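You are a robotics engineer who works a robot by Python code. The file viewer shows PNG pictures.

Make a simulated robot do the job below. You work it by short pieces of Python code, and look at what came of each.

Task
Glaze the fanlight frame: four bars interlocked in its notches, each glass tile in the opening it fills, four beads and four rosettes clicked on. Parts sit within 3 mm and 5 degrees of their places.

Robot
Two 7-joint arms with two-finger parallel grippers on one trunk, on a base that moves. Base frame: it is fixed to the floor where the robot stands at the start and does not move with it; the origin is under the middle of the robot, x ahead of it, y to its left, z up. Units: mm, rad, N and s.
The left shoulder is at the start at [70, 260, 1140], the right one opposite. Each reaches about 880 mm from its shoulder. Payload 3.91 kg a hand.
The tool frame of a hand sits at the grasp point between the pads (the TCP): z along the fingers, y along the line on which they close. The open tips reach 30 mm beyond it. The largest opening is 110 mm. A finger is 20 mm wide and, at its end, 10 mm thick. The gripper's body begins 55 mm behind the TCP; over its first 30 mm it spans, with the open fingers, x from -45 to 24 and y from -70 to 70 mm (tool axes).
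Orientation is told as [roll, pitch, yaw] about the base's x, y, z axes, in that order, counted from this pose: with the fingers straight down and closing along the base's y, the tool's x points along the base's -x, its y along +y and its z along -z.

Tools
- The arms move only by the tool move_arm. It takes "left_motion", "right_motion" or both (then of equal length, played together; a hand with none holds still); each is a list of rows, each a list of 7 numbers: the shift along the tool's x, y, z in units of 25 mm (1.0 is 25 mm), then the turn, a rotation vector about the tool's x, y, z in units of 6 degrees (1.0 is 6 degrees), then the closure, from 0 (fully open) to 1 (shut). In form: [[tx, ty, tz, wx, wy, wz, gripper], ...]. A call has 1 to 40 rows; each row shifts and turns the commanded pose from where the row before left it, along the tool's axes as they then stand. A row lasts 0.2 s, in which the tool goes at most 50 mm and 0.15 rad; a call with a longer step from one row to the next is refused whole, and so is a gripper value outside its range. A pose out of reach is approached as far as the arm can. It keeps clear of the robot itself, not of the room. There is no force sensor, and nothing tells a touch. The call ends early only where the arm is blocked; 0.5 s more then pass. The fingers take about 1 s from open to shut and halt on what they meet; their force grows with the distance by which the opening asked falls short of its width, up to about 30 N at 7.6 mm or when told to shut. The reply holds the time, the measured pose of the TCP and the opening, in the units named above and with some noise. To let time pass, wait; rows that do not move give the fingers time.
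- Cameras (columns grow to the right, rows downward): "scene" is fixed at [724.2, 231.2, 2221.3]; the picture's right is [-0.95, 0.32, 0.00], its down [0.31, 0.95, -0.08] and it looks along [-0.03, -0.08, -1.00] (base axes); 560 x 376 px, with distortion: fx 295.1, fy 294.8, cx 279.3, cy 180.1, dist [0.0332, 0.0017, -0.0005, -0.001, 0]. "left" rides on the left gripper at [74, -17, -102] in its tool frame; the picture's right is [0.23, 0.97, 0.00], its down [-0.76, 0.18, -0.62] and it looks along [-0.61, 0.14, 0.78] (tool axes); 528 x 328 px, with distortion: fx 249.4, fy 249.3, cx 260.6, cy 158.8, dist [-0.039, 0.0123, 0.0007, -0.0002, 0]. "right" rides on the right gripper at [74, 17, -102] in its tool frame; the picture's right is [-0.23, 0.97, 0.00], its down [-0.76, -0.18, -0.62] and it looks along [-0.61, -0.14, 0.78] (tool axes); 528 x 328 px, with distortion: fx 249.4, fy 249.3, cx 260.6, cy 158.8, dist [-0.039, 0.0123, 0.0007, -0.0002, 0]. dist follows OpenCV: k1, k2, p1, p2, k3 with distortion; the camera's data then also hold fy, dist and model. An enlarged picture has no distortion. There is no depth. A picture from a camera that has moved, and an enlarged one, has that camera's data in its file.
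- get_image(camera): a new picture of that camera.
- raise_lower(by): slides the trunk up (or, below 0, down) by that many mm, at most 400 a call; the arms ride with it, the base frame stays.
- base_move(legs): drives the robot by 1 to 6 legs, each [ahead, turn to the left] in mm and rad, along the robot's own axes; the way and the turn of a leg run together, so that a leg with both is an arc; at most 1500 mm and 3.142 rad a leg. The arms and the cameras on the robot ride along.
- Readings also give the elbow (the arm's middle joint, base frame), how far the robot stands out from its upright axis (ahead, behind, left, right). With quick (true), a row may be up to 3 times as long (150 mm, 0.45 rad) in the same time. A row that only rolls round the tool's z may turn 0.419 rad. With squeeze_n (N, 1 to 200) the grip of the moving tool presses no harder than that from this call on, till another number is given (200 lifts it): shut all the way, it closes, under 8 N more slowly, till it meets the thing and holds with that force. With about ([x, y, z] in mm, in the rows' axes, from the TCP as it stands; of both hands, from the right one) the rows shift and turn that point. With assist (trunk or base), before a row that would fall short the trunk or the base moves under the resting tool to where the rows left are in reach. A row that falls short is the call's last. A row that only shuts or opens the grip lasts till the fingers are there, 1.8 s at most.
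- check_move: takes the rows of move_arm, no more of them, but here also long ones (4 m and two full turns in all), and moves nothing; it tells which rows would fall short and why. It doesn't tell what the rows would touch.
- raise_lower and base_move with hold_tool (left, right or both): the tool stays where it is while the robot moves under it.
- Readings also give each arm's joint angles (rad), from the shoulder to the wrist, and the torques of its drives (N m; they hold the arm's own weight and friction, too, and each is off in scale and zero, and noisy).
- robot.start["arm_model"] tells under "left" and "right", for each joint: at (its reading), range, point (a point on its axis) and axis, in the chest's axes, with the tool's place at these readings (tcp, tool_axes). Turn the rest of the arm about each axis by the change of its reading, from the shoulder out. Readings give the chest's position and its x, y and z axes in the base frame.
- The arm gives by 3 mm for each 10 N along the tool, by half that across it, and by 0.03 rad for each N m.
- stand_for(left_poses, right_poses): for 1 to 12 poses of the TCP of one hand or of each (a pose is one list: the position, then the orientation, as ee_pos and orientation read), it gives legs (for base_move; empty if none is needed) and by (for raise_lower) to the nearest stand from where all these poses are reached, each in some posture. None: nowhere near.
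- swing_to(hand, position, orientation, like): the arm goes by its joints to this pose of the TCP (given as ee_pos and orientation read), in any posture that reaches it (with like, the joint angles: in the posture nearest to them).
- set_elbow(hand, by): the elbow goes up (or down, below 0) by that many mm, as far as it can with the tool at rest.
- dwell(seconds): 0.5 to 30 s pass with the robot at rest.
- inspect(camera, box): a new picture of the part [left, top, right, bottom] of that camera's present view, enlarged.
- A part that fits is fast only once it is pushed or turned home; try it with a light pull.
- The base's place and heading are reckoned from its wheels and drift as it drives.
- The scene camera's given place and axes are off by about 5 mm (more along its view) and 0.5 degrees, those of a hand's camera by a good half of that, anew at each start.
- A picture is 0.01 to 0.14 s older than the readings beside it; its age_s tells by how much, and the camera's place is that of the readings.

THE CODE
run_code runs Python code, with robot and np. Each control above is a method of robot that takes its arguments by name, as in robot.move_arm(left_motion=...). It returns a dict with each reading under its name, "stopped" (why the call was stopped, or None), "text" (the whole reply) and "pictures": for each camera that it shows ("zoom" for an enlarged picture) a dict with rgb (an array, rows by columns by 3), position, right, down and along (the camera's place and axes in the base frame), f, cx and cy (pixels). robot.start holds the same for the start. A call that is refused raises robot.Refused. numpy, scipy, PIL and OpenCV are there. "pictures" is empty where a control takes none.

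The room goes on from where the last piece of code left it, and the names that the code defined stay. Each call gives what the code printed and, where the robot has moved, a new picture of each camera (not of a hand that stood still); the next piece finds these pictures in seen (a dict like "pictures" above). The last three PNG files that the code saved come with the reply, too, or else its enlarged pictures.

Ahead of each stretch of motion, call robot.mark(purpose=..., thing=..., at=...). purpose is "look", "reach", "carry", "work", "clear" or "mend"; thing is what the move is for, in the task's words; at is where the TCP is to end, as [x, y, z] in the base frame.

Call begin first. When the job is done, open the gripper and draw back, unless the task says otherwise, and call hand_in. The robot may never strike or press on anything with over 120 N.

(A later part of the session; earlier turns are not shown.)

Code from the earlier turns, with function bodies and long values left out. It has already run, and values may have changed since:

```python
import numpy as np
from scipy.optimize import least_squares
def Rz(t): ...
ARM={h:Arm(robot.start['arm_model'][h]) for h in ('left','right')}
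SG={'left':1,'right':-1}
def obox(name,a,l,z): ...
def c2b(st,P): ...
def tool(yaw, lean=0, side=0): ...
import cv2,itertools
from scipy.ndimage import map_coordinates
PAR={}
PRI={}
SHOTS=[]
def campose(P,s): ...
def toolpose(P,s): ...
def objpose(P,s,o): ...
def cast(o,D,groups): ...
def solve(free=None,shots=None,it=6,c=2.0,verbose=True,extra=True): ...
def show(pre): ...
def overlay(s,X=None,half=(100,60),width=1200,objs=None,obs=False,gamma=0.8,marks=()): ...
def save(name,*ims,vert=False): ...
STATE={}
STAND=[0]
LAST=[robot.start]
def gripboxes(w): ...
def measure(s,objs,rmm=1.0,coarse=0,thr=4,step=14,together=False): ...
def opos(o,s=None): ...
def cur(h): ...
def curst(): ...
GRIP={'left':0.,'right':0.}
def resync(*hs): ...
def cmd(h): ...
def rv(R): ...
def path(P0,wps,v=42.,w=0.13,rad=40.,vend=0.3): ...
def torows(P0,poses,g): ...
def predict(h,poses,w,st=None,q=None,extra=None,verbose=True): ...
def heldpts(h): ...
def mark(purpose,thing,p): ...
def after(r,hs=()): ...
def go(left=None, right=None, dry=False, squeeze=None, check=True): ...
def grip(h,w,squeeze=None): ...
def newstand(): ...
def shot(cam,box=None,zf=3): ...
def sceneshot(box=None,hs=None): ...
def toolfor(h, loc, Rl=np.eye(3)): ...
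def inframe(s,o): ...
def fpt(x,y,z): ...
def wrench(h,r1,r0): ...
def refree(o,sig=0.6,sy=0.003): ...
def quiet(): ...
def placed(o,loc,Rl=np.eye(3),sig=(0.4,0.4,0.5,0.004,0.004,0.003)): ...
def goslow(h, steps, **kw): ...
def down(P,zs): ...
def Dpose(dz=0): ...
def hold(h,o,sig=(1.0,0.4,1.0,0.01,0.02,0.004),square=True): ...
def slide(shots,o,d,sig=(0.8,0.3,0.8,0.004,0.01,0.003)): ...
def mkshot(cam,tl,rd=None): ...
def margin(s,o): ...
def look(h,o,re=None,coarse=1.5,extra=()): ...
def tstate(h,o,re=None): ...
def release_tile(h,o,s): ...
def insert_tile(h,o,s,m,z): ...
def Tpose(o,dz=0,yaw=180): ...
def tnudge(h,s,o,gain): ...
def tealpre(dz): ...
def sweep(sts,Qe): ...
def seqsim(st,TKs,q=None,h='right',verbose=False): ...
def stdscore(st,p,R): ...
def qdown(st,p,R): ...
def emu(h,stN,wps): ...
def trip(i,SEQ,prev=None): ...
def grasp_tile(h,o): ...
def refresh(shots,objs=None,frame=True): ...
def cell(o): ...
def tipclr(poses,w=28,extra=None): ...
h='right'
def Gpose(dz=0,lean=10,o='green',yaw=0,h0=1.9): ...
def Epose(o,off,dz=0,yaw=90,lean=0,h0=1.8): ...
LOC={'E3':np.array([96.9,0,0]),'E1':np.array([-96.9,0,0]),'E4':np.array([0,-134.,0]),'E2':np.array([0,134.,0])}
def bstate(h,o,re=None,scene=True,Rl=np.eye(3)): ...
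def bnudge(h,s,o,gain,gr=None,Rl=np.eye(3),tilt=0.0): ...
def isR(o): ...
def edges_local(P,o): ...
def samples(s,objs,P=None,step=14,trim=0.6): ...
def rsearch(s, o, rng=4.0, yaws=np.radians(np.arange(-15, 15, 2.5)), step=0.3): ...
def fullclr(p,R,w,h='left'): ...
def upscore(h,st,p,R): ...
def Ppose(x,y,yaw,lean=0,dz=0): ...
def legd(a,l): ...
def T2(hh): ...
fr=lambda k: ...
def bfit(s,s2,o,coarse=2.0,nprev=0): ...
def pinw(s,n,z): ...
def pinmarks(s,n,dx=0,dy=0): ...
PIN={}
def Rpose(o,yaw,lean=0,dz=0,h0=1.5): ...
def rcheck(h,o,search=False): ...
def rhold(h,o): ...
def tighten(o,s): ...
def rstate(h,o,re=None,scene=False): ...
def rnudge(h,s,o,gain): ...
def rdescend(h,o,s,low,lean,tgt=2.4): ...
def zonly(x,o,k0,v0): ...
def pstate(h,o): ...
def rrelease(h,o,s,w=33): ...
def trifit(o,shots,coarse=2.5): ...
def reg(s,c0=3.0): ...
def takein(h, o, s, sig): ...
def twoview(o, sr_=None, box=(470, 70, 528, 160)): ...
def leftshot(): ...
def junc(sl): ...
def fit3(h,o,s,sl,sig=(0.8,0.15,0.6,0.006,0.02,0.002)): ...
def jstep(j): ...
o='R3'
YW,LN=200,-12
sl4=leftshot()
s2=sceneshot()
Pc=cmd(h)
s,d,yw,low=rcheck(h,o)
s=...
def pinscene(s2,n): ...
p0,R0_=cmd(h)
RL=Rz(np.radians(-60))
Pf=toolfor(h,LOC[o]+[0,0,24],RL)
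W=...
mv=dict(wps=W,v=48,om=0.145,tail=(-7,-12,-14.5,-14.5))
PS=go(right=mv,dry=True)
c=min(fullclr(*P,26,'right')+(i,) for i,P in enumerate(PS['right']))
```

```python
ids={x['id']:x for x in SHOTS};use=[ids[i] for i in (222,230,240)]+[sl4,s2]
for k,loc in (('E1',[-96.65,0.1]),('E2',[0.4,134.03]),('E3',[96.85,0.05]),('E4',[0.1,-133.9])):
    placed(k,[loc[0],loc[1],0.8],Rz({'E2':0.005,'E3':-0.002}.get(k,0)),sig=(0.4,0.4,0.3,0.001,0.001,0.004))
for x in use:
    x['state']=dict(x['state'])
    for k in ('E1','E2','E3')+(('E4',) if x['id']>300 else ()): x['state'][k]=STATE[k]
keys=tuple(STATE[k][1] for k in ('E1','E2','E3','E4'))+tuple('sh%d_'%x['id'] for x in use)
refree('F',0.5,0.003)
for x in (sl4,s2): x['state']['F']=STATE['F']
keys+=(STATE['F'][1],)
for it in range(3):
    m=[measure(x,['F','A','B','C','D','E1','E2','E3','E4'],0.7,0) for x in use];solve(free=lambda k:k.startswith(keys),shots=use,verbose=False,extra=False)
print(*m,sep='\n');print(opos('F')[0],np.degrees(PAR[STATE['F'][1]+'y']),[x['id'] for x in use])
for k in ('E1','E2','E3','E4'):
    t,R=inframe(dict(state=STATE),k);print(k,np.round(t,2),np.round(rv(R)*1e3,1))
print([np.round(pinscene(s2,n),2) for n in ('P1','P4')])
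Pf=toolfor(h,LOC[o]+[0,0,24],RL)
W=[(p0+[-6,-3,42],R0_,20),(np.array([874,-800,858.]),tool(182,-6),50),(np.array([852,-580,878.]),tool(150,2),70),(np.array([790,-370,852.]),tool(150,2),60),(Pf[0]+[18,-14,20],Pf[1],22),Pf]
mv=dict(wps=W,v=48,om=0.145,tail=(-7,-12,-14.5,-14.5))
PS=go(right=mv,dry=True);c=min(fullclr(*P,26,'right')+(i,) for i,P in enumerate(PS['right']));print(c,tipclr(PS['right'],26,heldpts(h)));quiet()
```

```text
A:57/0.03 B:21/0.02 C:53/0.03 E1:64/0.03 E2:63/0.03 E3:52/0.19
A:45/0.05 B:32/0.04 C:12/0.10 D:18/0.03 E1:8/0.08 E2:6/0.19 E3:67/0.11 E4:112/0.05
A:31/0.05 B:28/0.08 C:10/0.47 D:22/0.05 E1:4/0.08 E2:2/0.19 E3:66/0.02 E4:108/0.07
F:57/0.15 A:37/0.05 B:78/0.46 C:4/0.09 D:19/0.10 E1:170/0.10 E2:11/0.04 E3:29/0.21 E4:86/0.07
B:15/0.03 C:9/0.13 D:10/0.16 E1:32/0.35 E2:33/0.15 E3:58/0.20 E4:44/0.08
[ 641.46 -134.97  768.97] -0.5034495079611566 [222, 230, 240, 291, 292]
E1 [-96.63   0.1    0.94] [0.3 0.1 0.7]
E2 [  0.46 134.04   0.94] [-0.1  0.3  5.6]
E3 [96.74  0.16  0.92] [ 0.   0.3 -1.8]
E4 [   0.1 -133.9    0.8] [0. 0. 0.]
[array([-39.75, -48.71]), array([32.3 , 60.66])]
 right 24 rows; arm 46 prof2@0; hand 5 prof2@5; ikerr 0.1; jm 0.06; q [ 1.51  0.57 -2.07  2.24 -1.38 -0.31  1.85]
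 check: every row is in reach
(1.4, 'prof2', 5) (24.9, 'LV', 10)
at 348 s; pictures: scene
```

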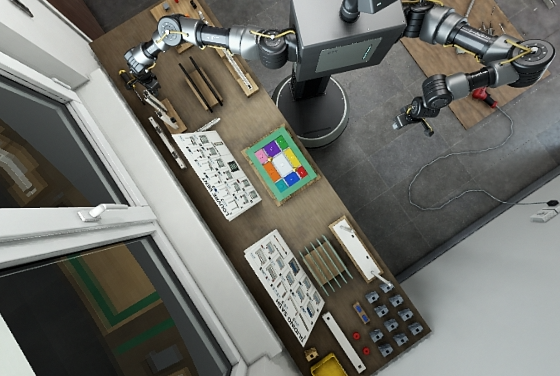

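```python
W=[(p0+[-6,-3,42],R0_,20),(np.array([868,-812,860.]),tool(155,-8),45),(np.array([850,-600,880.]),tool(128,0),70),(np.array([790,-370,852.]),tool(140,2),60),(Pf[0]+[18,-14,20],Pf[1],22),Pf]
mv=dict(wps=W,v=48,om=0.145,tail=(-7,-12,-14.5,-14.5))
PS=go(right=mv,dry=True);c=min(fullclr(*P,26,'right')+(i,) for i,P in enumerate(PS['right']));c2=tipclr(PS['right'],26,heldpts(h));print(c,c2)
Qs=predict(h,PS['right'],26,verbose=False)
if c[0]>15 and c2[0]>15 and abs(Qs[-1,0]-1.5)<0.4:
    mark('carry','rosette',toolfor(h,LOC[o],RL)[0]);r=go(right=mv)
    s,e=rstate(h,o);sl5=twoview(o,s)
    save('a.png',overlay(s,fpt(*LOC[o]),(80,55),900),overlay(sl5,fpt(*LOC[o])+[0,0,8],(30,30),600,objs=[o]));quiet()
```

```text
right 27 rows; arm 46 prof2@0; hand 24 prof2@0; ikerr 0.1; jm 0.06; q [ 1.51  0.57 -2.07  2.24 -1.38 -0.32  1.85]
 check: every row is in reach
(20.4, 'prof2', 0) (23.5, 'LV', 13)
 right 27 rows; arm 46 prof2@0; hand 24 prof2@0; ikerr 0.1; jm 0.06; q [ 1.51  0.57 -2.07  2.24 -1.38 -0.32  1.85]
 t=353.9 right at [ 597.9 -180.7  814.2] err [-1.7  1.6  1.3] [0.5 2.9 1. ] w 24.9 q [ 1.57  0.53 -2.19  2.23 -1.27 -0.31  1.85] clr 123 trunk
   A:73/0.06 B:31/0.10 C:30/0.03 D:26/0.13 E1:58/0.17 E2:41/0.16 E3:69/0.16 E4:58/0.13 R3:24/0.08 
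   off [-1.49  0.53  8.42] tilt [0.6 2.7] held [-5.97 -0.15 35.13] sh [ 0.7 -0.9 -1. ]
   two views ['R3:39/0.14', 'R3:47/0.11'] [-40.96 -48.26   9.53]
at 354 s; pictures: scene, right, a.png
```

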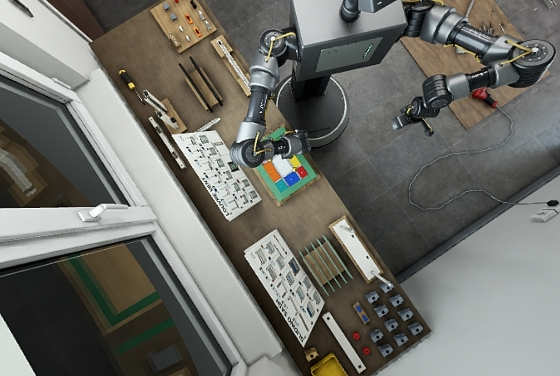

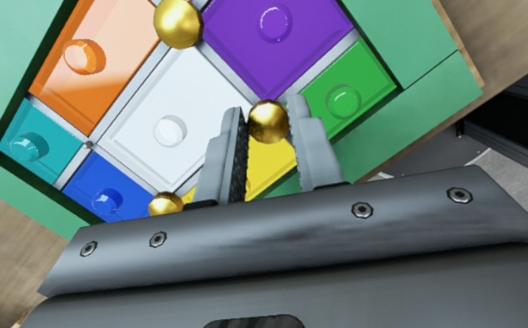

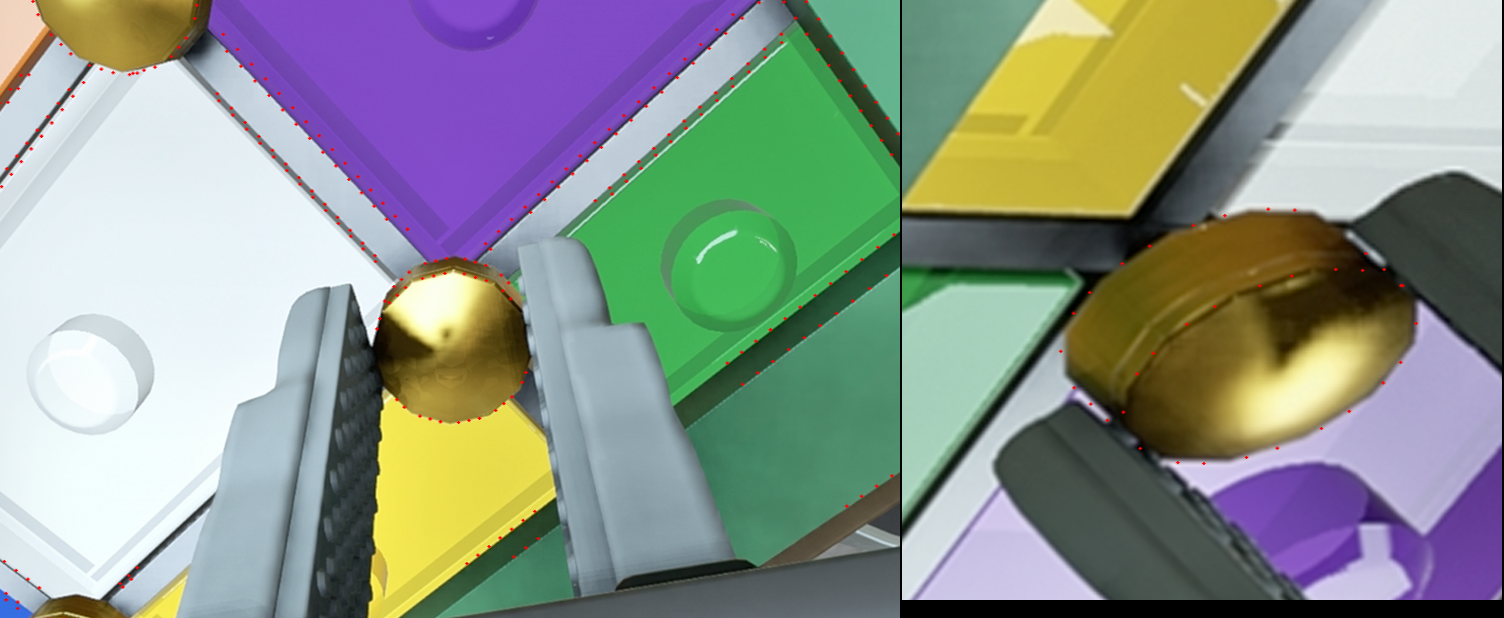

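```python
def adopt(h,o,s,sl):
    t,R=inframe(sl,o);placed(o,t,R);s['state']=dict(s['state']);s['state'][o]=STATE[o];takein(h,o,s,(0.15,0.15,0.1,0.003,0.003,0.02));print('held',np.round(STATE[o][2],2))
adopt(h,o,s,sl5);r0=LAST[0]
P=rnudge(h,s,o,0.6);r=goslow(h,down(P,[8.6,7.4]));s,e=rstate(h,o,(0.1,0.1,0.1,0.003,0.003,0.01))
if np.hypot(*e[:2])<1.2:
    P=rnudge(h,s,o,0.5);r=goslow(h,down(P,[5.8,4.2,2.8]));print(wrench(h,r,r0));s,e=rstate(h,o,(0.1,0.1,0.1,0.003,0.003,0.01));sl5=twoview(o,s)
quiet()
```

```text
held [-5.42 -0.13 34.12]
 t=354.6 right at [ 597.  -182.1  810.3] err [-3.3  0.4 -0.5] [-1.2  4.   0.6] w 24.9 q [ 1.57  0.53 -2.19  2.23 -1.27 -0.32  1.84] clr 123 trunk
   A:73/0.07 B:28/0.11 C:31/0.03 D:26/0.08 E1:53/0.21 E2:36/0.23 E3:66/0.19 E4:59/0.12 R3:23/0.12 
   off [-0.12 -0.34  6.79] tilt [-2.5  1.9] held [-5.44 -0.08 34.17] sh [ 2.9 -0.5 -1. ]
 t=355.5 right at [ 599.2 -182.8  807.7] err [-1.2 -0.5  0.9] [-1.2  4.   0.6] w 24.9 q [ 1.56  0.53 -2.19  2.22 -1.26 -0.33  1.83] clr 123 trunk
(array([-1.5, -0.7,  2.8]), array([ 0.2 , -0.38, -0.05]))
   A:74/0.06 B:28/0.10 C:33/0.03 D:26/0.13 E1:53/0.18 E2:30/0.18 E3:59/0.15 E4:60/0.13 R3:23/0.11 
   off [-0.02 -0.1   3.17] tilt [-4.3  2. ] held [-5.44 -0.05 34.23] sh [ 1.  -0.4 -1.4]
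   two views ['R3:39/0.12', 'R3:48/0.14'] [-39.72 -48.63   3.21]
at 356 s; pictures: scene, right
```

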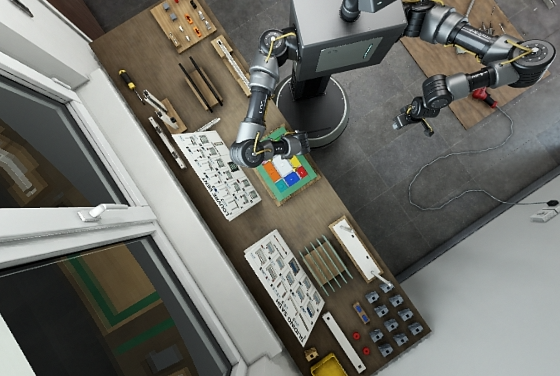

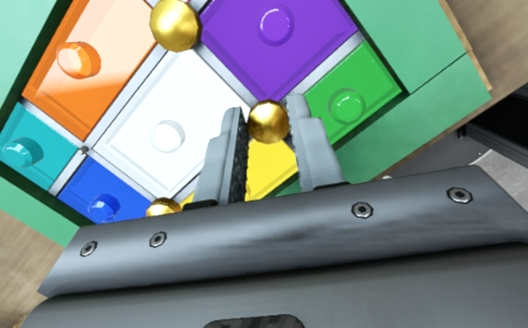

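```python
def lowtip(s): tp,tR=toolpose(PAR,s);return min((tp+tR@[k,0,30])[2] for k in (-10,10))-opos('F')[0][2]
mark('work','rosette',toolfor(h,LOC[o],RL)[0]);lt0=lowtip(s)-inframe(s,o)[0][2];print('tip over base',lt0)
P=rnudge(h,s,o,0.3);r=goslow(h,down(P,[1.2,-1,-3.4,-5.6,-7.4,-7.4,-7.4]));print(wrench(h,r,r0))
def tvstate(h,o):
    s=shot(h);reg(s);sl=twoview(o,s);print('   low tip %.2f'%lowtip(s));return s,sl,inframe(sl,o)[0][2]
s,sl5,z1=tvstate(h,o);zn=lowtip(s)-lt0
if z1<0.8:
    r=goslow(h,down(P,[-5.5,-3.4,zn-1.2]));r=goslow(h,down(P,[zn-1.0,zn-0.6,zn-0.3]),squeeze_n=4);s,sl5,z2=tvstate(h,o)
    if z2<0.8:
        r=goslow(h,down(P,[zn+1.2,zn+2.6,zn+3.8]));print(wrench(h,r,r0));placed(o,inframe(sl5,o)[0],inframe(sl5,o)[1]);s,sl5,z3=tvstate(h,o)
quiet()
```

```text
tip over base 3.198515694043749
 t=357.0 right at [ 599.8 -182.6  801.1] err [-0.6 -0.3  4.9] [-1.1  0.4  2. ] w 25.0 q [ 1.54  0.53 -2.2   2.2  -1.26 -0.34  1.82] clr 123 trunk
(array([-1.1, -0.7, 17.9]), array([0.04, 0.13, 0.  ]))
   two views ['R3:28/0.17', 'R3:35/0.08'] [-40.03 -48.88   0.22]
   low tip 0.51
 t=357.7 right at [ 599.8 -182.6  801.1] err [-0.6 -0.3  1.3] [-1.4  1.7 -1.2] w 25.0 q [ 1.54  0.53 -2.2   2.2  -1.26 -0.34  1.82] clr 123 trunk
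 t=358.4 right at [ 599.8 -182.6  801.1] err [-0.6 -0.3  0.4] [-1.4  1.7 -1.2] w 24.9 q [ 1.54  0.53 -2.2   2.2  -1.26 -0.34  1.82] clr 123 trunk
   two views ['R3:29/0.18', 'R3:35/0.06'] [-39.99 -48.79   0.23]
   low tip 0.48
 t=359.5 right at [ 599.1 -182.   803.1] err [-1.3  0.3 -1.7] [-2.6  3.6 -1.6] w 25.5 q [ 1.54  0.53 -2.19  2.21 -1.26 -0.34  1.83] clr 123 trunk
(array([-2.2,  1.3, -4. ]), array([-0.13, -0.26, -0.06]))
   two views ['R3:29/0.16', 'R3:35/0.07'] [-39.99 -48.79   0.23]
   low tip 2.49
at 360 s; pictures: scene, right
```

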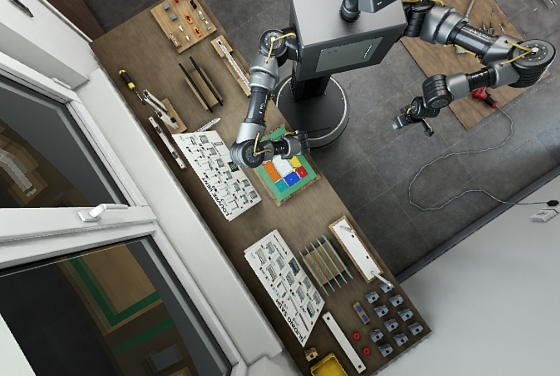

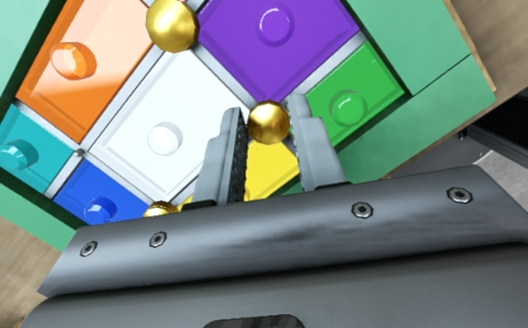

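```python
mark('clear','rosette',cur(h)[0]+[0,0,36]);r=grip(h,34,squeeze=200);s,sl5,z3=tvstate(h,o);placed(o,inframe(sl5,o)[0],inframe(sl5,o)[1],sig=(0.3,0.3,0.3,0.003,0.003,0.03));quiet()
def drive(st,legs,n=10):
    out=[list(st)];a,l,th,z=st
    for d,t in legs:
        for i in range(n):
            a+=d/n*np.sinc(t/n/2/np.pi)*np.cos(th+t/n/2);l+=d/n*np.sinc(t/n/2/np.pi)*np.sin(th+t/n/2);th+=t/n;out.append([a,l,th,z])
    return out
st=curst();print(np.round(st,2))
LEGS=[[25,np.radians(39)],[470,np.radians(-21)],[165,np.radians(-111)]]
sts=drive(st,LEGS);print(np.round([sts[10],sts[20],sts[30]],2),[round(legd(*x[:2])) for x in sts])
stF=sts[-1];print('R4',[int(upscore('left',stF,*Rpose('R4',280,10,dz))[0]) for dz in (0,40,110)],'P4',[(y,[int(upscore('left',stF,*Ppose(*PIN['P4'][:2],y,10,dz))[0]) for dz in (0,35)]) for y in (120,150,180,210,240,270)])
def pixel(h,P,X):
    g=SG[h];c=np.array([74,-17*g,-102.]);Rc=np.array([[0.23*g,0.97,0],[-0.76,0.18*g,-0.62],[-0.61,0.14*g,0.78]]).T;t=P[0]+P[1]@c;C=(X-t)@(P[1]@Rc)
    return np.round(C[:2]/C[2]*249.4+[260.6,158.8]),round(C[2]),cast(t,np.array([X-t]),[(P[0],P[1],gripboxes(34))])[0][0]<1
for rel in ((250,-540),(330,-470),(290,-510)):
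  for ry in (60,90,120,150,180):
    Pr=(c2b(stF,np.array([*rel,0.]))*[1,1,0]+[0,0,1045],Rz(stF[2])@tool(ry));sc,q=upscore('right',stF,*Pr);print(rel,ry,np.round(Pr[0]),int(sc),None if q is None else round(q[6],2),pixel('right',Pr,fpt(32,60,5)))
```

```text
t=360.4 right at [ 598.9 -183.   805.5] err [-1.5 -0.8  0.7] [-2.6  3.6 -1.6] w 34.6 q [ 1.55  0.53 -2.19  2.21 -1.27 -0.33  1.83] clr 123 trunk
   two views ['R3:40/0.10', 'R3:36/0.12'] [-40.   -48.86   0.22]
   low tip 3.59
[ 201.55 -407.01    1.19 1206.01]
[[ 202.61 -382.51    1.87 1206.01]
 [ 149.4    81.82    1.5  1206.01]
 [ 270.31  153.15   -0.44 1206.01]] [417, 415, 413, 411, 409, 407, 406, 404, 403, 402, 401, 387, 376, 370, 367, 369, 374, 381, 391, 406, 423, 429, 432, 432, 430, 425, 418, 409, 397, 384, 369]
R4 [35, 35, 48] P4 [(120, [16, 19]), (150, [25, 29]), (180, [37, 40]), (210, [46, 49]), (240, [51, 53]), (270, [50, 52])]
(250, -540) 60 [ 269. -442. 1045.] -98 None (array([333., 245.]), 660, np.True_)
(250, -540) 90 [ 269. -442. 1045.] -98 None (array([227., 251.]), 675, np.True_)
(250, -540) 120 [ 269. -442. 1045.] -98 None (array([117., 224.]), 601, np.True_)
(250, -540) 150 [ 269. -442. 1045.] -98 None (array([-18., 146.]), 456, np.False_)
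(250, -540) 180 [ 269. -442. 1045.] -98 None (array([-218.,  -58.]), 279, np.False_)
(330, -470) 60 [ 371. -412. 1045.] -98 None (array([345., 220.]), 593, np.True_)
(330, -470) 90 [ 371. -412. 1045.] -98 None (array([249., 232.]), 621, np.True_)
(330, -470) 120 [ 371. -412. 1045.] -98 None (array([152., 212.]), 573, np.True_)
(330, -470) 150 [ 371. -412. 1045.] -98 None (array([ 43., 151.]), 463, np.False_)
(330, -470) 180 [ 371. -412. 1045.] -98 None (array([-92.,   6.]), 318, np.False_)
(290, -510) 60 [ 318. -432. 1045.] -98 None (array([340., 234.]), 629, np.True_)
(290, -510) 90 [ 318. -432. 1045.] -98 None (array([238., 243.]), 651, np.True_)
(290, -510) 120 [ 318. -432. 1045.] -98 None (array([134., 219.]), 590, np.True_)
(290, -510) 150 [ 318. -432. 1045.] -98 None (array([ 12., 150.]), 461, np.False_)
(290, -510) 180 [ 318. -432. 1045.] -98 None (array([-154.,  -22.]), 300, np.False_)
at 360 s; pictures: scene, right
```

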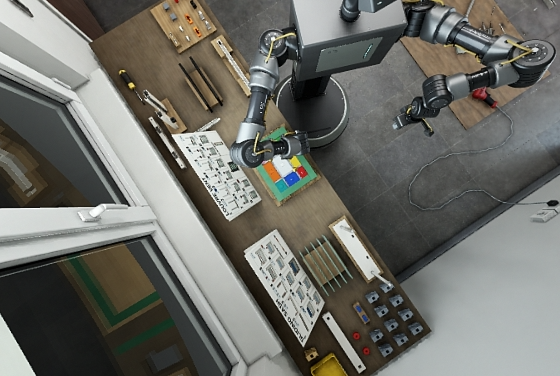

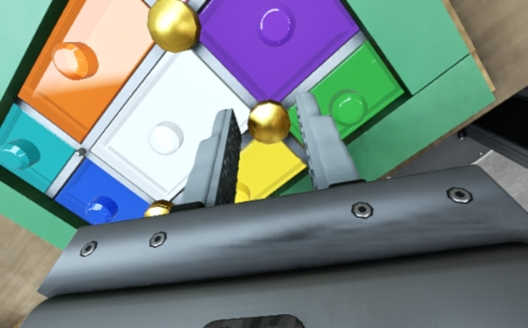

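```python
p0,R0_=cmd(h);opts=[]
for rel in ((420,-300),(400,-350),(440,-350)):
  for ry,ln in ((82,0),(95,10),(82,12),(70,12),(100,0),(110,0)):
    Pn=(c2b(st,np.array([*rel,0.]))*[1,1,0]+[0,0,1040],Rz(st[2])@tool(ry,ln));Pr=(c2b(stF,np.array([*rel,0.]))*[1,1,0]+[0,0,1040],Rz(stF[2])@tool(ry,ln))
    poses,_=path(cmd(h),[(p0+[0,0,40],R0_,25),Pn],46,0.14);Qs=predict(h,poses,34,verbose=False);e=np.linalg.norm(c2b(st,ARM[h].fk(Qs[-1])[0])-Pn[0])
    t=robot.check_move(right_motion=torows(cmd(h),poses,[GRIP[h]]*len(poses)))['text'][:30]
    print(rel,ry,ln,np.round(Pr[0]),round(e),np.round(Qs[-1],2),t,pixel('right',Pr,fpt(32,60,5)))
```

```text
(420, -300) 82 0 [ 524. -296. 1040.] 0 [ 2.13  0.8  -1.97  2.26 -1.34  0.3   1.55] every row is in reach (array([289., 176.]), 498, np.False_)
(420, -300) 95 10 [ 524. -296. 1040.] 0 [ 2.1   0.93 -1.94  2.23 -1.26  0.35  1.23] every row is in reach (array([253., 147.]), 503, np.False_)
(420, -300) 82 12 [ 524. -296. 1040.] 0 [ 2.1   0.97 -1.93  2.25 -1.23  0.31  1.45] every row is in reach (array([282., 138.]), 499, np.False_)
(420, -300) 70 12 [ 524. -296. 1040.] 0 [ 2.11  0.97 -1.93  2.29 -1.23  0.26  1.69] every row is in reach (array([309., 130.]), 488, np.True_)
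(420, -300) 100 0 [ 524. -296. 1040.] 0 [ 2.13  0.8  -1.97  2.26 -1.34  0.3   1.24] every row is in reach (array([247., 178.]), 501, np.False_)
(420, -300) 110 0 [ 524. -296. 1040.] 0 [ 2.13  0.8  -1.97  2.26 -1.34  0.3   1.06] every row is in reach (array([224., 175.]), 495, np.True_)
(400, -350) 82 0 [ 485. -333. 1040.] 0 [ 2.18  0.95 -2.02  2.3  -1.39  0.3   1.44] every row is in reach (array([287., 195.]), 532, np.True_)
(400, -350) 95 10 [ 485. -333. 1040.] 0 [ 2.16  1.07 -1.99  2.25 -1.33  0.37  1.09] every row is in reach (array([248., 164.]), 542, np.False_)
(400, -350) 82 12 [ 485. -333. 1040.] 0 [ 2.16  1.11 -1.97  2.27 -1.3   0.34  1.32] every row is in reach (array([280., 155.]), 541, np.False_)
(400, -350) 70 12 [ 485. -333. 1040.] 0 [ 2.17  1.13 -1.97  2.31 -1.3   0.29  1.55] every row is in reach (array([311., 148.]), 529, np.True_)
(400, -350) 100 0 [ 485. -333. 1040.] 0 [ 2.18  0.95 -2.01  2.3  -1.39  0.3   1.12] every row is in reach (array([240., 195.]), 532, np.False_)
(400, -350) 110 0 [ 485. -333. 1040.] 0 [ 2.18  0.95 -2.01  2.3  -1.39  0.3   0.95] every row is in reach (array([214., 191.]), 524, np.True_)
(440, -350) 82 0 [ 521. -350. 1040.] 0 [ 2.14  0.89 -2.02  2.13 -1.39  0.3   1.33] every row is in reach (array([305., 190.]), 523, np.True_)
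(440, -350) 95 10 [ 521. -350. 1040.] 0 [ 2.12  1.   -1.99  2.09 -1.32  0.37  1.  ] every row is in reach (array([266., 162.]), 539, np.False_)
(440, -350) 82 12 [ 521. -350. 1040.] 0 [ 2.12  1.04 -1.98  2.12 -1.29  0.34  1.23] every row is in reach (array([298., 150.]), 531, np.True_)
(440, -350) 70 12 [ 521. -350. 1040.] 0 [ 2.12  1.05 -1.97  2.15 -1.28  0.3   1.46] every row is in reach (array([328., 141.]), 513, np.True_)
(440, -350) 100 0 [ 521. -350. 1040.] 0 [ 2.14  0.89 -2.02  2.13 -1.39  0.3   1.01] every row is in reach (array([259., 195.]), 531, np.True_)
(440, -350) 110 0 [ 521. -350. 1040.] 0 [ 2.14  0.89 -2.02  2.13 -1.39  0.3   0.84] every row is in reach (array([233., 193.]), 527, np.True_)
at 360 s; pictures: scene
```

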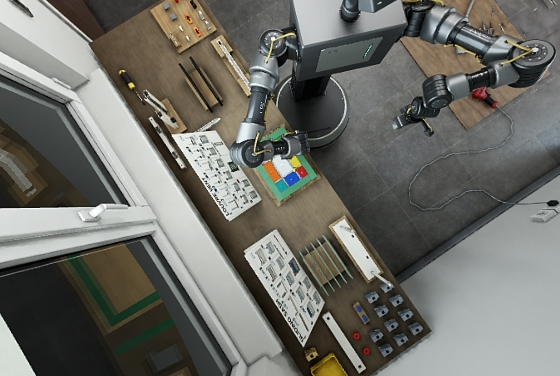

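```python
rel=(420,-305);Pn=(c2b(st,np.array([*rel,0.]))*[1,1,0]+[0,0,1050],Rz(st[2])@tool(92,18))
mv=dict(wps=[(p0+[0,0,45],R0_,25),Pn],v=46,om=0.14,w=100,wfrom=1.0)
PS=go(right=mv,dry=True)
mark('clear','rosette',Pn[0]);r=go(right=mv)
st=curst();sts=drive(st,LEGS,14);Qe={hh:np.array(LAST[0][hh+'_joint angles']) for hh in ('left','right')};sweep(sts,Qe)
for hh in Qe:
    p,R,_,_=ARM[hh].fk(Qe[hh]);w_=LAST[0][hh+'_width'];print(hh,min(fullclr(c2b(x,p),Rz(x[2])@R,w_,hh)+(i,) for i,x in enumerate(sts)),np.round(c2b(sts[-1],p)))
Pr=(c2b(sts[-1],p),Rz(sts[-1][2])@R);print(pixel('right',Pr,fpt(32,60,5)));print(r['text'][-500:])
g=robot.get_image(camera='scene')['pictures']['scene'];s0=ids[0];t,R=campose(PAR,s0);im=cv2.resize(np.asarray(g['rgb']),None,fx=2.5,fy=2.5,interpolation=cv2.INTER_CUBIC)
for x in sts[::3]:
    a=np.linspace(0,6.28,60);C=(np.c_[x[0]+284*np.cos(a),x[1]+284*np.sin(a),0*a]-t)@R
    for u in (C[:,:2]/C[:,2:]*295+[279.3,180.1])*2.5+0.75: cv2.circle(im,(int(u[0]),int(u[1])),1,(255,0,255),-1)
save('a.png',im);quiet()
```

```text
right 8 rows; arm 124 trunk@0; hand 193 LV@0; ikerr 0.1; jm 0.16; q [ 2.1   1.03 -1.92  2.2  -1.2   0.41  1.2 ]
 check: every row is in reach
 right 8 rows; arm 124 trunk@0; hand 193 LV@0; ikerr 0.1; jm 0.16; q [ 2.1   1.03 -1.92  2.2  -1.2   0.41  1.2 ]
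 t=362.5 right at [ 640.8 -130.5 1049.5] err [-0.7  1.1 -0.5] [-0.8  0.6  1.9] w 100.0 q [ 2.11  1.03 -1.92  2.2  -1.21  0.42  1.2 ] clr 179 trunk
left (117, 'trunk') (np.float64(67.2), 'post2')
right (179, 'trunk') (np.float64(47.9), 'post2')
left (67.1, 'post2', 39) [ 712.  163. 1040.]
right (48.1, 'post2', 31) [ 523. -300. 1051.]
(array([255., 119.]), 506, np.False_)
right_joint angles: [2.108, 1.028, -1.915, 2.197, -1.211, 0.422, 1.201]
right_joint torques: [16.37, -5.91, 7.76, -1.77, 0.87, 0.01, -0.19]
right_elbow: [899.8, -130.9, 1306.5]
right joints allow a turn about the tool's z of: [1.745, -4.189]
trunk travel left (down, up): [-712.0, 228.0]
robot x, y, heading: [309.5, -334.3, 1.471]
stands out: [492.0, 284.0, 499.0, 642.0]
chest position: [308.5, -335.1, 1202.4]
chest axes: [[0.1016, 0.9948, -0.0004], [-0.9948, 0.1016, -0.0001], [0.0, 0.0004, 1.0]]
at 363 s; pictures: scene, right, a.png
```

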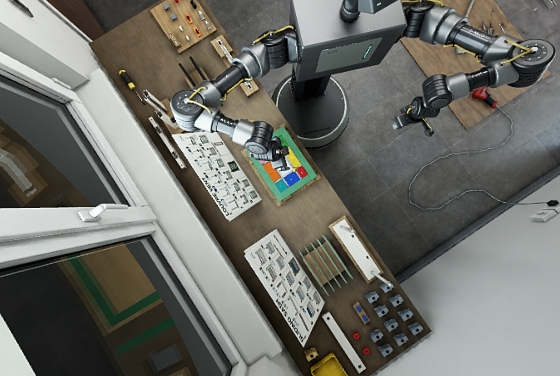

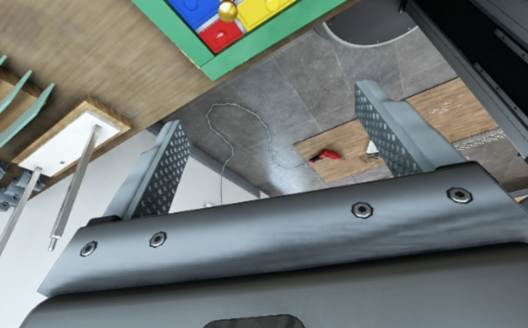

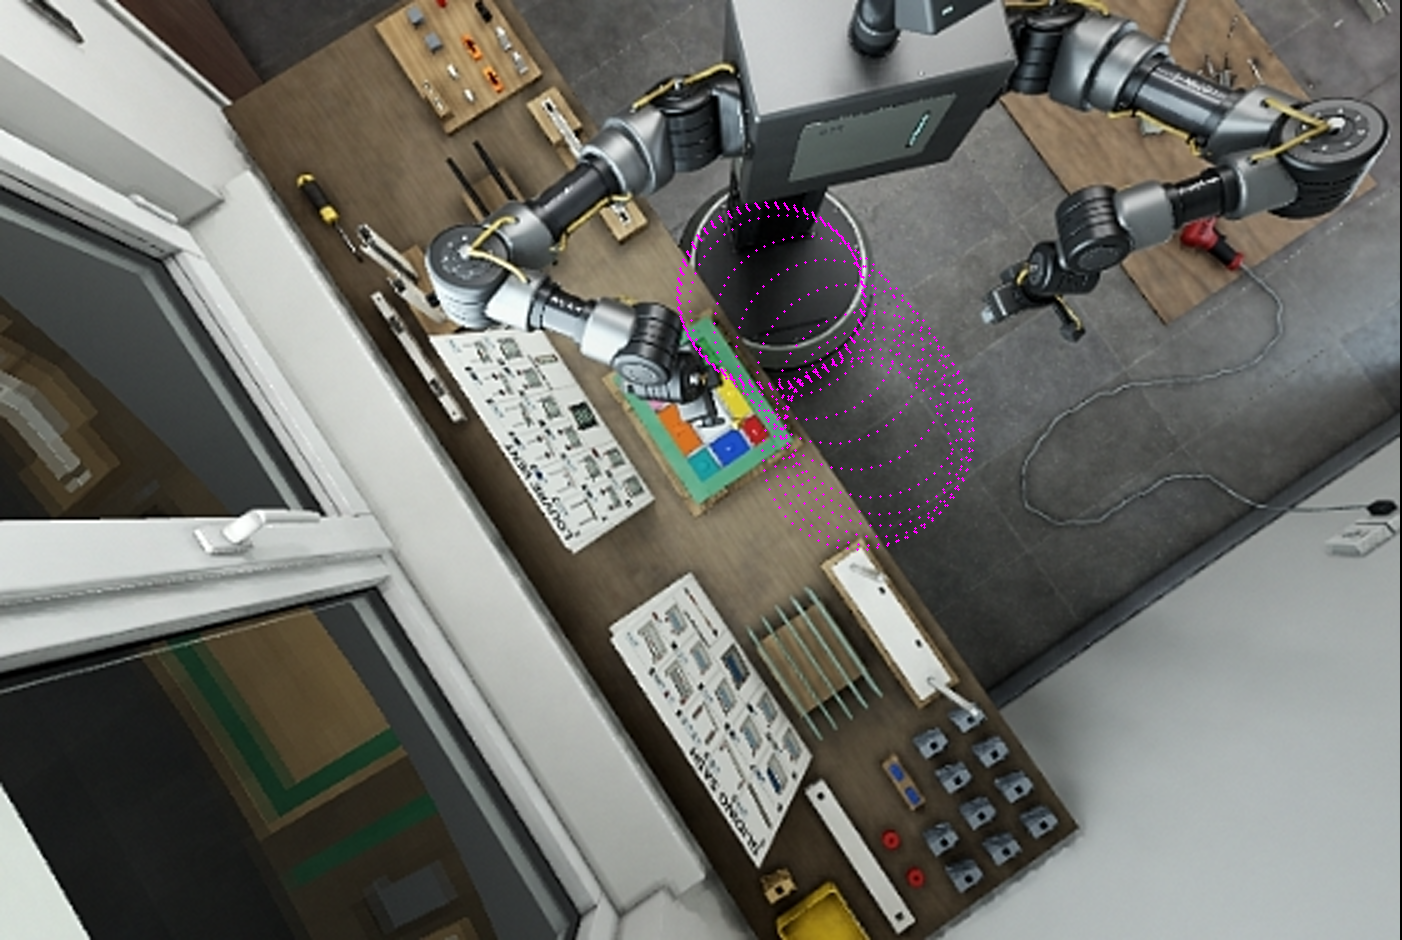

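```python
s=shot('right',(0,100,200,300),3)
save('a.png',overlay(s,[570,400,880],(260,220),900,objs=[],marks=[np.array([[570,l,z] for l in (288,550) for z in (775,875,975,1000)])]));quiet()
```

```text
at 363 s; pictures: a.png
```

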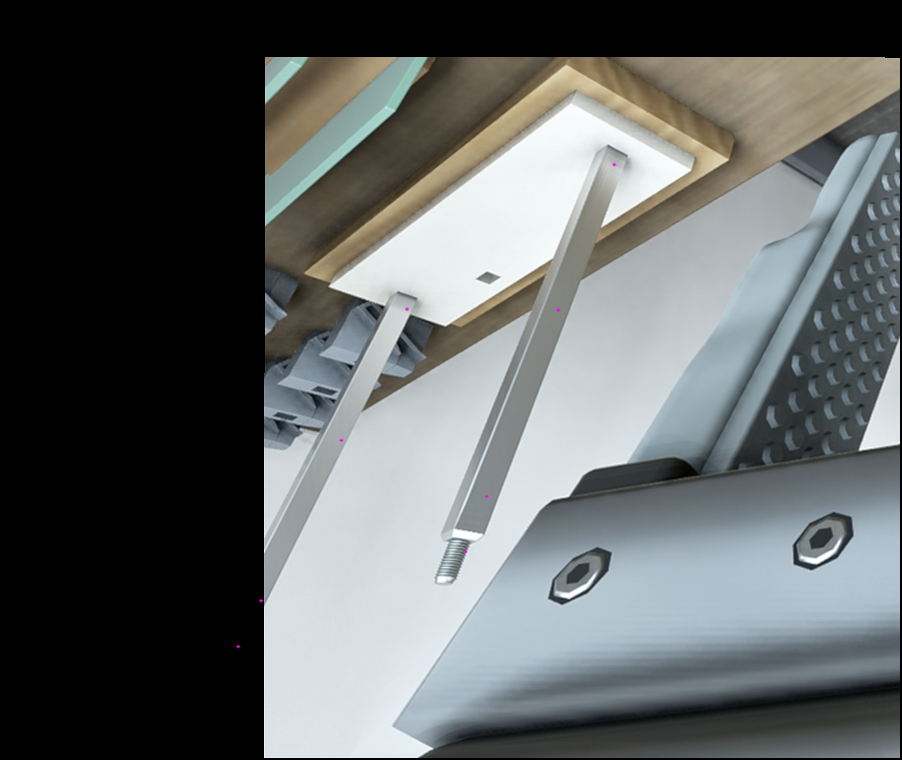

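```python
obox('post1',(560,582),(540,560),(741,1020));obox('post2',(560,582),(278,298),(741,1020))
for dzt in (50,65):
    st2=[st[0],st[1],st[2],st[3]+dzt]
    for LEGS in ([[25,np.radians(39)],[470,np.radians(-21)],[165,np.radians(-111)]],[[25,np.radians(39)],[460,np.radians(-21)],[190,np.radians(-111)]]):
        sts=drive(st2,LEGS,24);stF=sts[-1];print(dzt,np.round(stF,2),min(round(legd(*x[:2])) for x in sts))
        for hh in Qe:
            p,R,_,_=ARM[hh].fk(Qe[hh]);w_=LAST[0][hh+'_width'];print('  ',hh,min(fullclr(c2b(x,p),Rz(x[2])@R,w_,hh)+(i,) for i,x in enumerate(sts)),end='')
        print('\n   R4',[(y,ln,[int(upscore('left',stF,*Rpose('R4',y,ln,dz))[0]) for dz in (0,110)]) for y,ln in ((280,10),(290,10),(295,14))],'P4',[(y,[int(upscore('left',stF,*Ppose(*PIN['P4'][:2],y,10,dz))[0]) for dz in (0,35)]) for y in (210,240,270)])
```

```text
50 [ 270.67  152.63   -0.44 1252.61] 367
   left (68.0, 'post2', 67)   right (51.0, 'post2', 53)
   R4 [(280, 10, [28, 48]), (290, 10, [36, 49]), (295, 14, [45, 59])] P4 [(210, [41, 45]), (240, [47, 50]), (270, [47, 50])]
50 [ 290.12  153.56   -0.44 1252.61] 356
   left (69.9, 'post1', 63)   right (51.7, 'post2', 53)
   R4 [(280, 10, [37, 48]), (290, 10, [33, 49]), (295, 14, [45, 59])] P4 [(210, [39, 43]), (240, [44, 48]), (270, [44, 46])]
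65 [ 270.67  152.63   -0.44 1267.61] 367
   left (77.9, 'post2', 67)   right (65.6, 'post2', 53)
   R4 [(280, 10, [27, 48]), (290, 10, [36, 49]), (295, 14, [45, 59])] P4 [(210, [39, 44]), (240, [45, 49]), (270, [45, 49])]
65 [ 290.12  153.56   -0.44 1267.61] 356
   left (79.5, 'post1', 63)   right (66.2, 'post2', 53)
   R4 [(280, 10, [38, 48]), (290, 10, [35, 49]), (295, 14, [45, 59])] P4 [(210, [37, 42]), (240, [43, 46]), (270, [42, 45])]
at 363 s; pictures: none, as the robot has not moved
```

```python
LEGS=[[25,float(np.radians(39))],[470,float(np.radians(-21))],[170,float(np.radians(-111))]]
mark('reach','rosette',Rpose('R4',290,12)[0])
r=robot.raise_lower(by=50);after(r);print(r['stopped'],curst(),cur('left')[0],cur('right')[0])
assert cur('left')[0][2]>1082 and cur('right')[0][2]>1092
r=robot.base_move(legs=LEGS);after(r);newstand();resync();print(r['stopped'],r['time'],curst(),cur('left')[0],cur('right')[0])
s=shot('right');objs=['F','A','B','C','D','E1','E2','E3','E4']
print(measure(s,objs,1.5,18,together=True))
save('a.png',overlay(s,None,width=1200));quiet()
```

```text
None [np.float64(202.541913640143), np.float64(-408.4898107987823), np.float64(1.1874772020807056), np.float64(1250.6060209628315)] [ 168.46   32.   1089.36] [ 641.25 -131.2  1099.36]
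None 373.1 [np.float64(271.23647500410584), np.float64(161.07483309339145), np.float64(-0.4384859776778329), np.float64(1251.8)] [ 713.05  170.49 1087.8 ] [ 522.41 -290.7  1099.2 ]
F:13/7.75[-17.6, 5.8] A:2/10.39 B:3/15.80 C:10/4.60 D:11/5.99 E1:5/3.59 E2:42/4.37 E3:7/8.25 E4:35/7.29
at 373 s; pictures: scene, right, left, a.png
```

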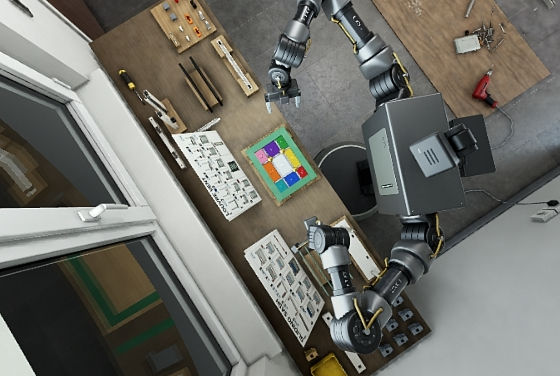

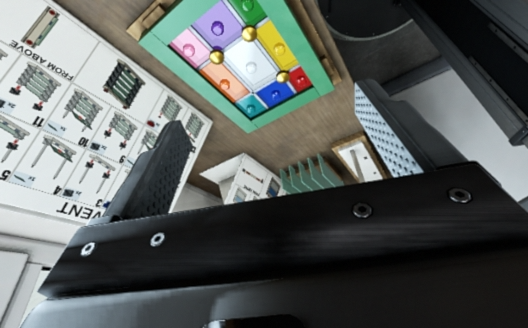

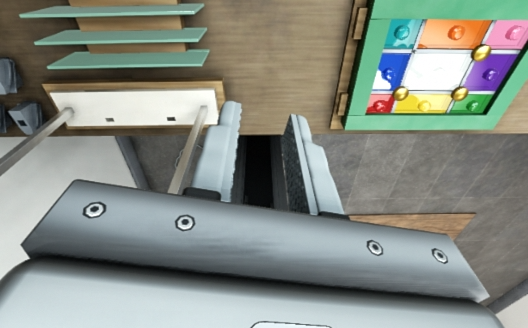

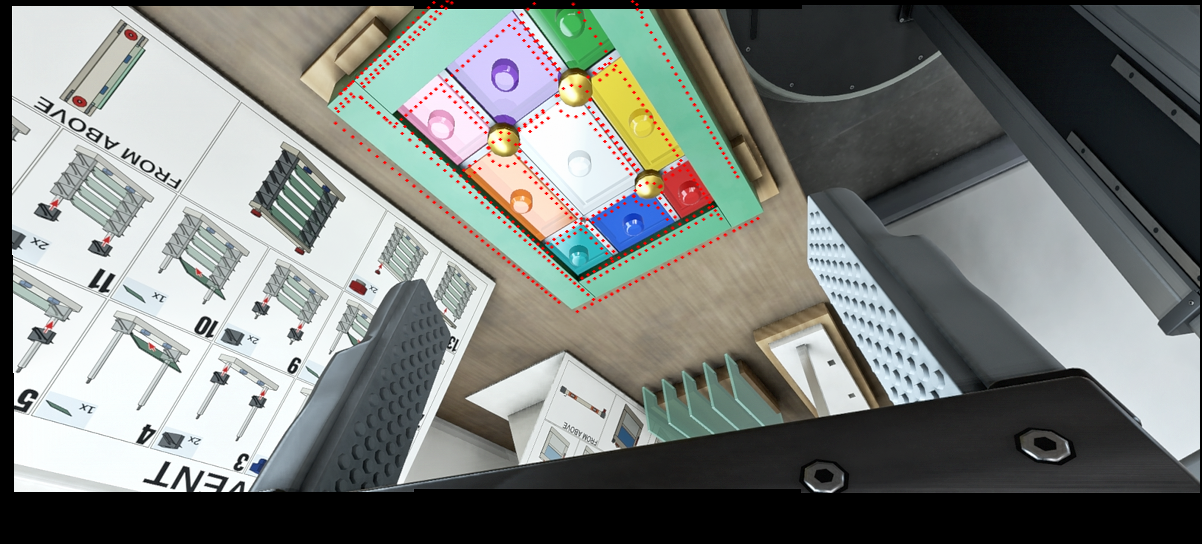

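```python
stk='st%d_'%STAND[0];sr=s;sl=shot('left',(300,0,528,160),4)
for x in (sr,sl):
    for k in x['obs']: x['obs'][k]=np.zeros((0,6))
d=dict(state=STATE);RP={k:opos(k)[0]+[0,0,7] for k in ('R1','R2','R3')}
def resid(v):
    for i,x in zip((0,1,5),v): PAR[stk+str(i)]=x
    out=[]
    t,R=campose(PAR,sr)
    for k,uv in (('R2',(503,138)),('R3',(574,87)),('R1',(649,184))):
        C=(RP[k]-t)@R;out+=list((C[:2]/C[2]-[0,-0.17])*600/1.1+[600,272]-uv)
    t,R=campose(PAR,sl)
    for k,uv in (('R2',(482,52)),('R3',(461,94)),('R1',(401,94))):
        C=(RP[k]-t)@R;n=C[:2]/C[2];r2=n@n;out+=list((n*(1-0.039*r2+0.0123*r2*r2)*249.4+[260.6,158.8]-uv)*2)
    return np.array(out)
v=least_squares(resid,[PAR[stk+str(i)] for i in (0,1,5)],x_scale=[1,1,0.002]).x;print(v,np.round(resid(v),1))
for i,x in zip((0,1,5),v): PRI[stk+str(i)]=(x,PRI[stk+str(i)][1])
fr=lambda k:k.startswith((stk,'sh%d_'%sr['id'],'sh%d_'%sl['id']))
for c,rm in ((4,1.0),(1.5,0.8),(0,0.8)):
    m=[measure(x,objs,rm,c,together=True) for x in (sr,sl)];solve(free=fr,shots=[sr,sl],verbose=False,extra=False)
print(*m,sep='\n');show((stk,'sh%d_'%sr['id'],'sh%d_'%sl['id']));print(curst())
save('a.png',overlay(sr,fpt(0,0,0),(190,170),700),overlay(sl,fpt(0,0,0),(200,170),760));quiet()
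```

```text
[3.68 5.48 0.  ] [ 0.   2.3  0.1  0.3 -0.6  0.1  0.6  2.2  0.2  0.3  1.2  0.2]
F:10/0.23 A:7/0.23 B:13/0.21 C:10/0.31 D:11/0.25 E1:13/0.07 E2:43/0.13 E3:27/0.23 E4:36/0.14
F:30/0.06 A:53/0.16 B:45/0.05 C:39/0.06 D:13/0.03 E1:116/0.22 E2:62/0.09 E3:50/0.09 E4:66/0.04
st5_0=3.32(0.38) st5_1=4.13(0.37) st5_2=-0.46(0.34) st5_3=-0.0007(0.0007) st5_4=0.0002(0.0008) st5_5=0.0071(0.0007) sh310_0=0.30(0.37) sh310_1=0.01(0.35) sh310_2=0.01(0.35) sh310_3=0.0006(0.0007) sh310_4=0.0002(0.0007) sh310_5=-0.0002(0.0007) sh311_0=-0.30(0.37) sh311_1=-0.01(0.35) sh311_2=-0.19(0.35) sh311_3=-0.0008(0.0006) sh311_4=-0.0001(0.0007) sh311_5=-0.0002(0.0007)
[np.float64(273.725235903759), np.float64(163.25263468805196), np.float64(-0.4277382301804943), np.float64(1251.2274373507075)]
at 373 s; pictures: a.png
```

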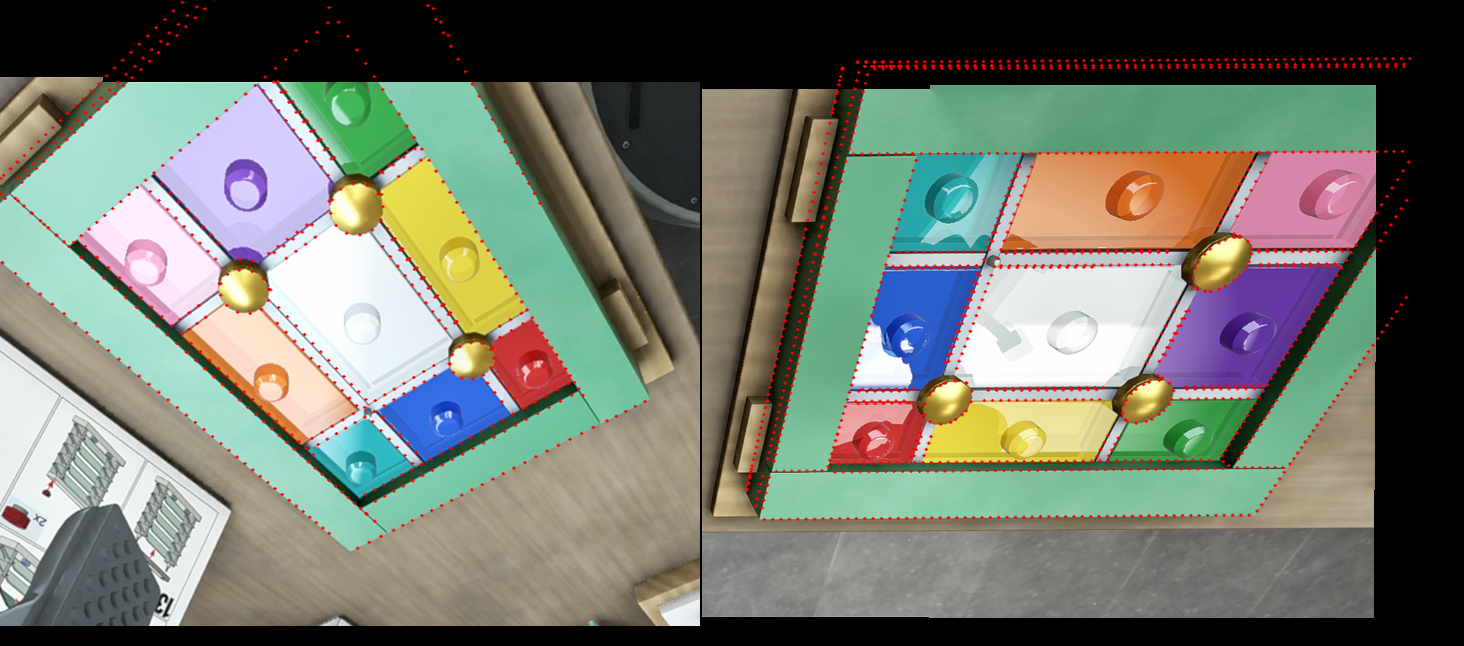

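```python
def survey(shots,objs,sigt=0.003):
    for k in objs:
        t,R=inframe(dict(state=STATE),k);placed(k,t,Rz(rv(R)[2]),sig=(1.5,1.5,2,sigt,sigt,0.08 if isR(k) else 0.006))
    for x in shots: x['state']=dict(STATE);x['obs']={}
    ref=['F','A','B','C','D','E1','E2','E3','E4'];pre=tuple('sh%d_'%x['id'] for x in shots if x['cam']!='scene')
    for c in (2,0):
        for x in shots: measure(x,ref,0.8,c if x['cam']!='scene' else 0,together=True)
        solve(free=lambda k:k.startswith(pre),shots=shots,verbose=False,extra=False)
    keys=tuple(STATE[k][1] for k in objs)
    for c in (1.2,0,0):
        for x in shots: measure(x,[k for k in objs if isR(k)],0.7,c,step=7);measure(x,ref,0.7,0)
        solve(free=lambda k:k.startswith(keys+pre),shots=shots,verbose=False,extra=False)
    for k in objs:
        t,R=inframe(dict(state=STATE),k);print(k,np.round(t,2),np.round(rv(R)*1e3,1),[len(x['obs'].get(k,())) for x in shots])
sr=shot('right',(130,0,345,140),6);sl=shot('left',(335,0,528,140),6);s2=sceneshot()
survey([sr,sl,s2],['R1','R2','R3','E1','E2','E3','E4'])
save('a.png',overlay(sr,fpt(0,125,8),(130,55),1300,objs=[],gamma=0.8),overlay(sl,fpt(0,140,5),(60,125),600,objs=[],gamma=0.6).transpose(1,0,2)[::-1],vert=True);quiet()
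```

```text
R1 [-39.99  61.13   0.13] [-1.1 -1.   7. ] [38, 42, 12]
R2 [ 31.89 -48.74   0.28] [ -1.4  -0.9 498.5] [42, 41, 12]
R3 [-40.03 -48.79   0.22] [   -2.2    -1.8 -1032.7] [42, 38, 12]
E1 [-96.87   0.14   1.09] [ 0.4 -0.3 -0.8] [92, 180, 32]
E2 [ -0.03 134.13   0.96] [ 1.1 -2.   6.3] [88, 106, 31]
E3 [96.91  0.12  1.13] [ 0.2  0.5 -2.3] [136, 76, 58]
E4 [   0.03 -133.86    0.86] [-0.6  1.9 -0.9] [64, 101, 47]
at 373 s; pictures: a.png
```

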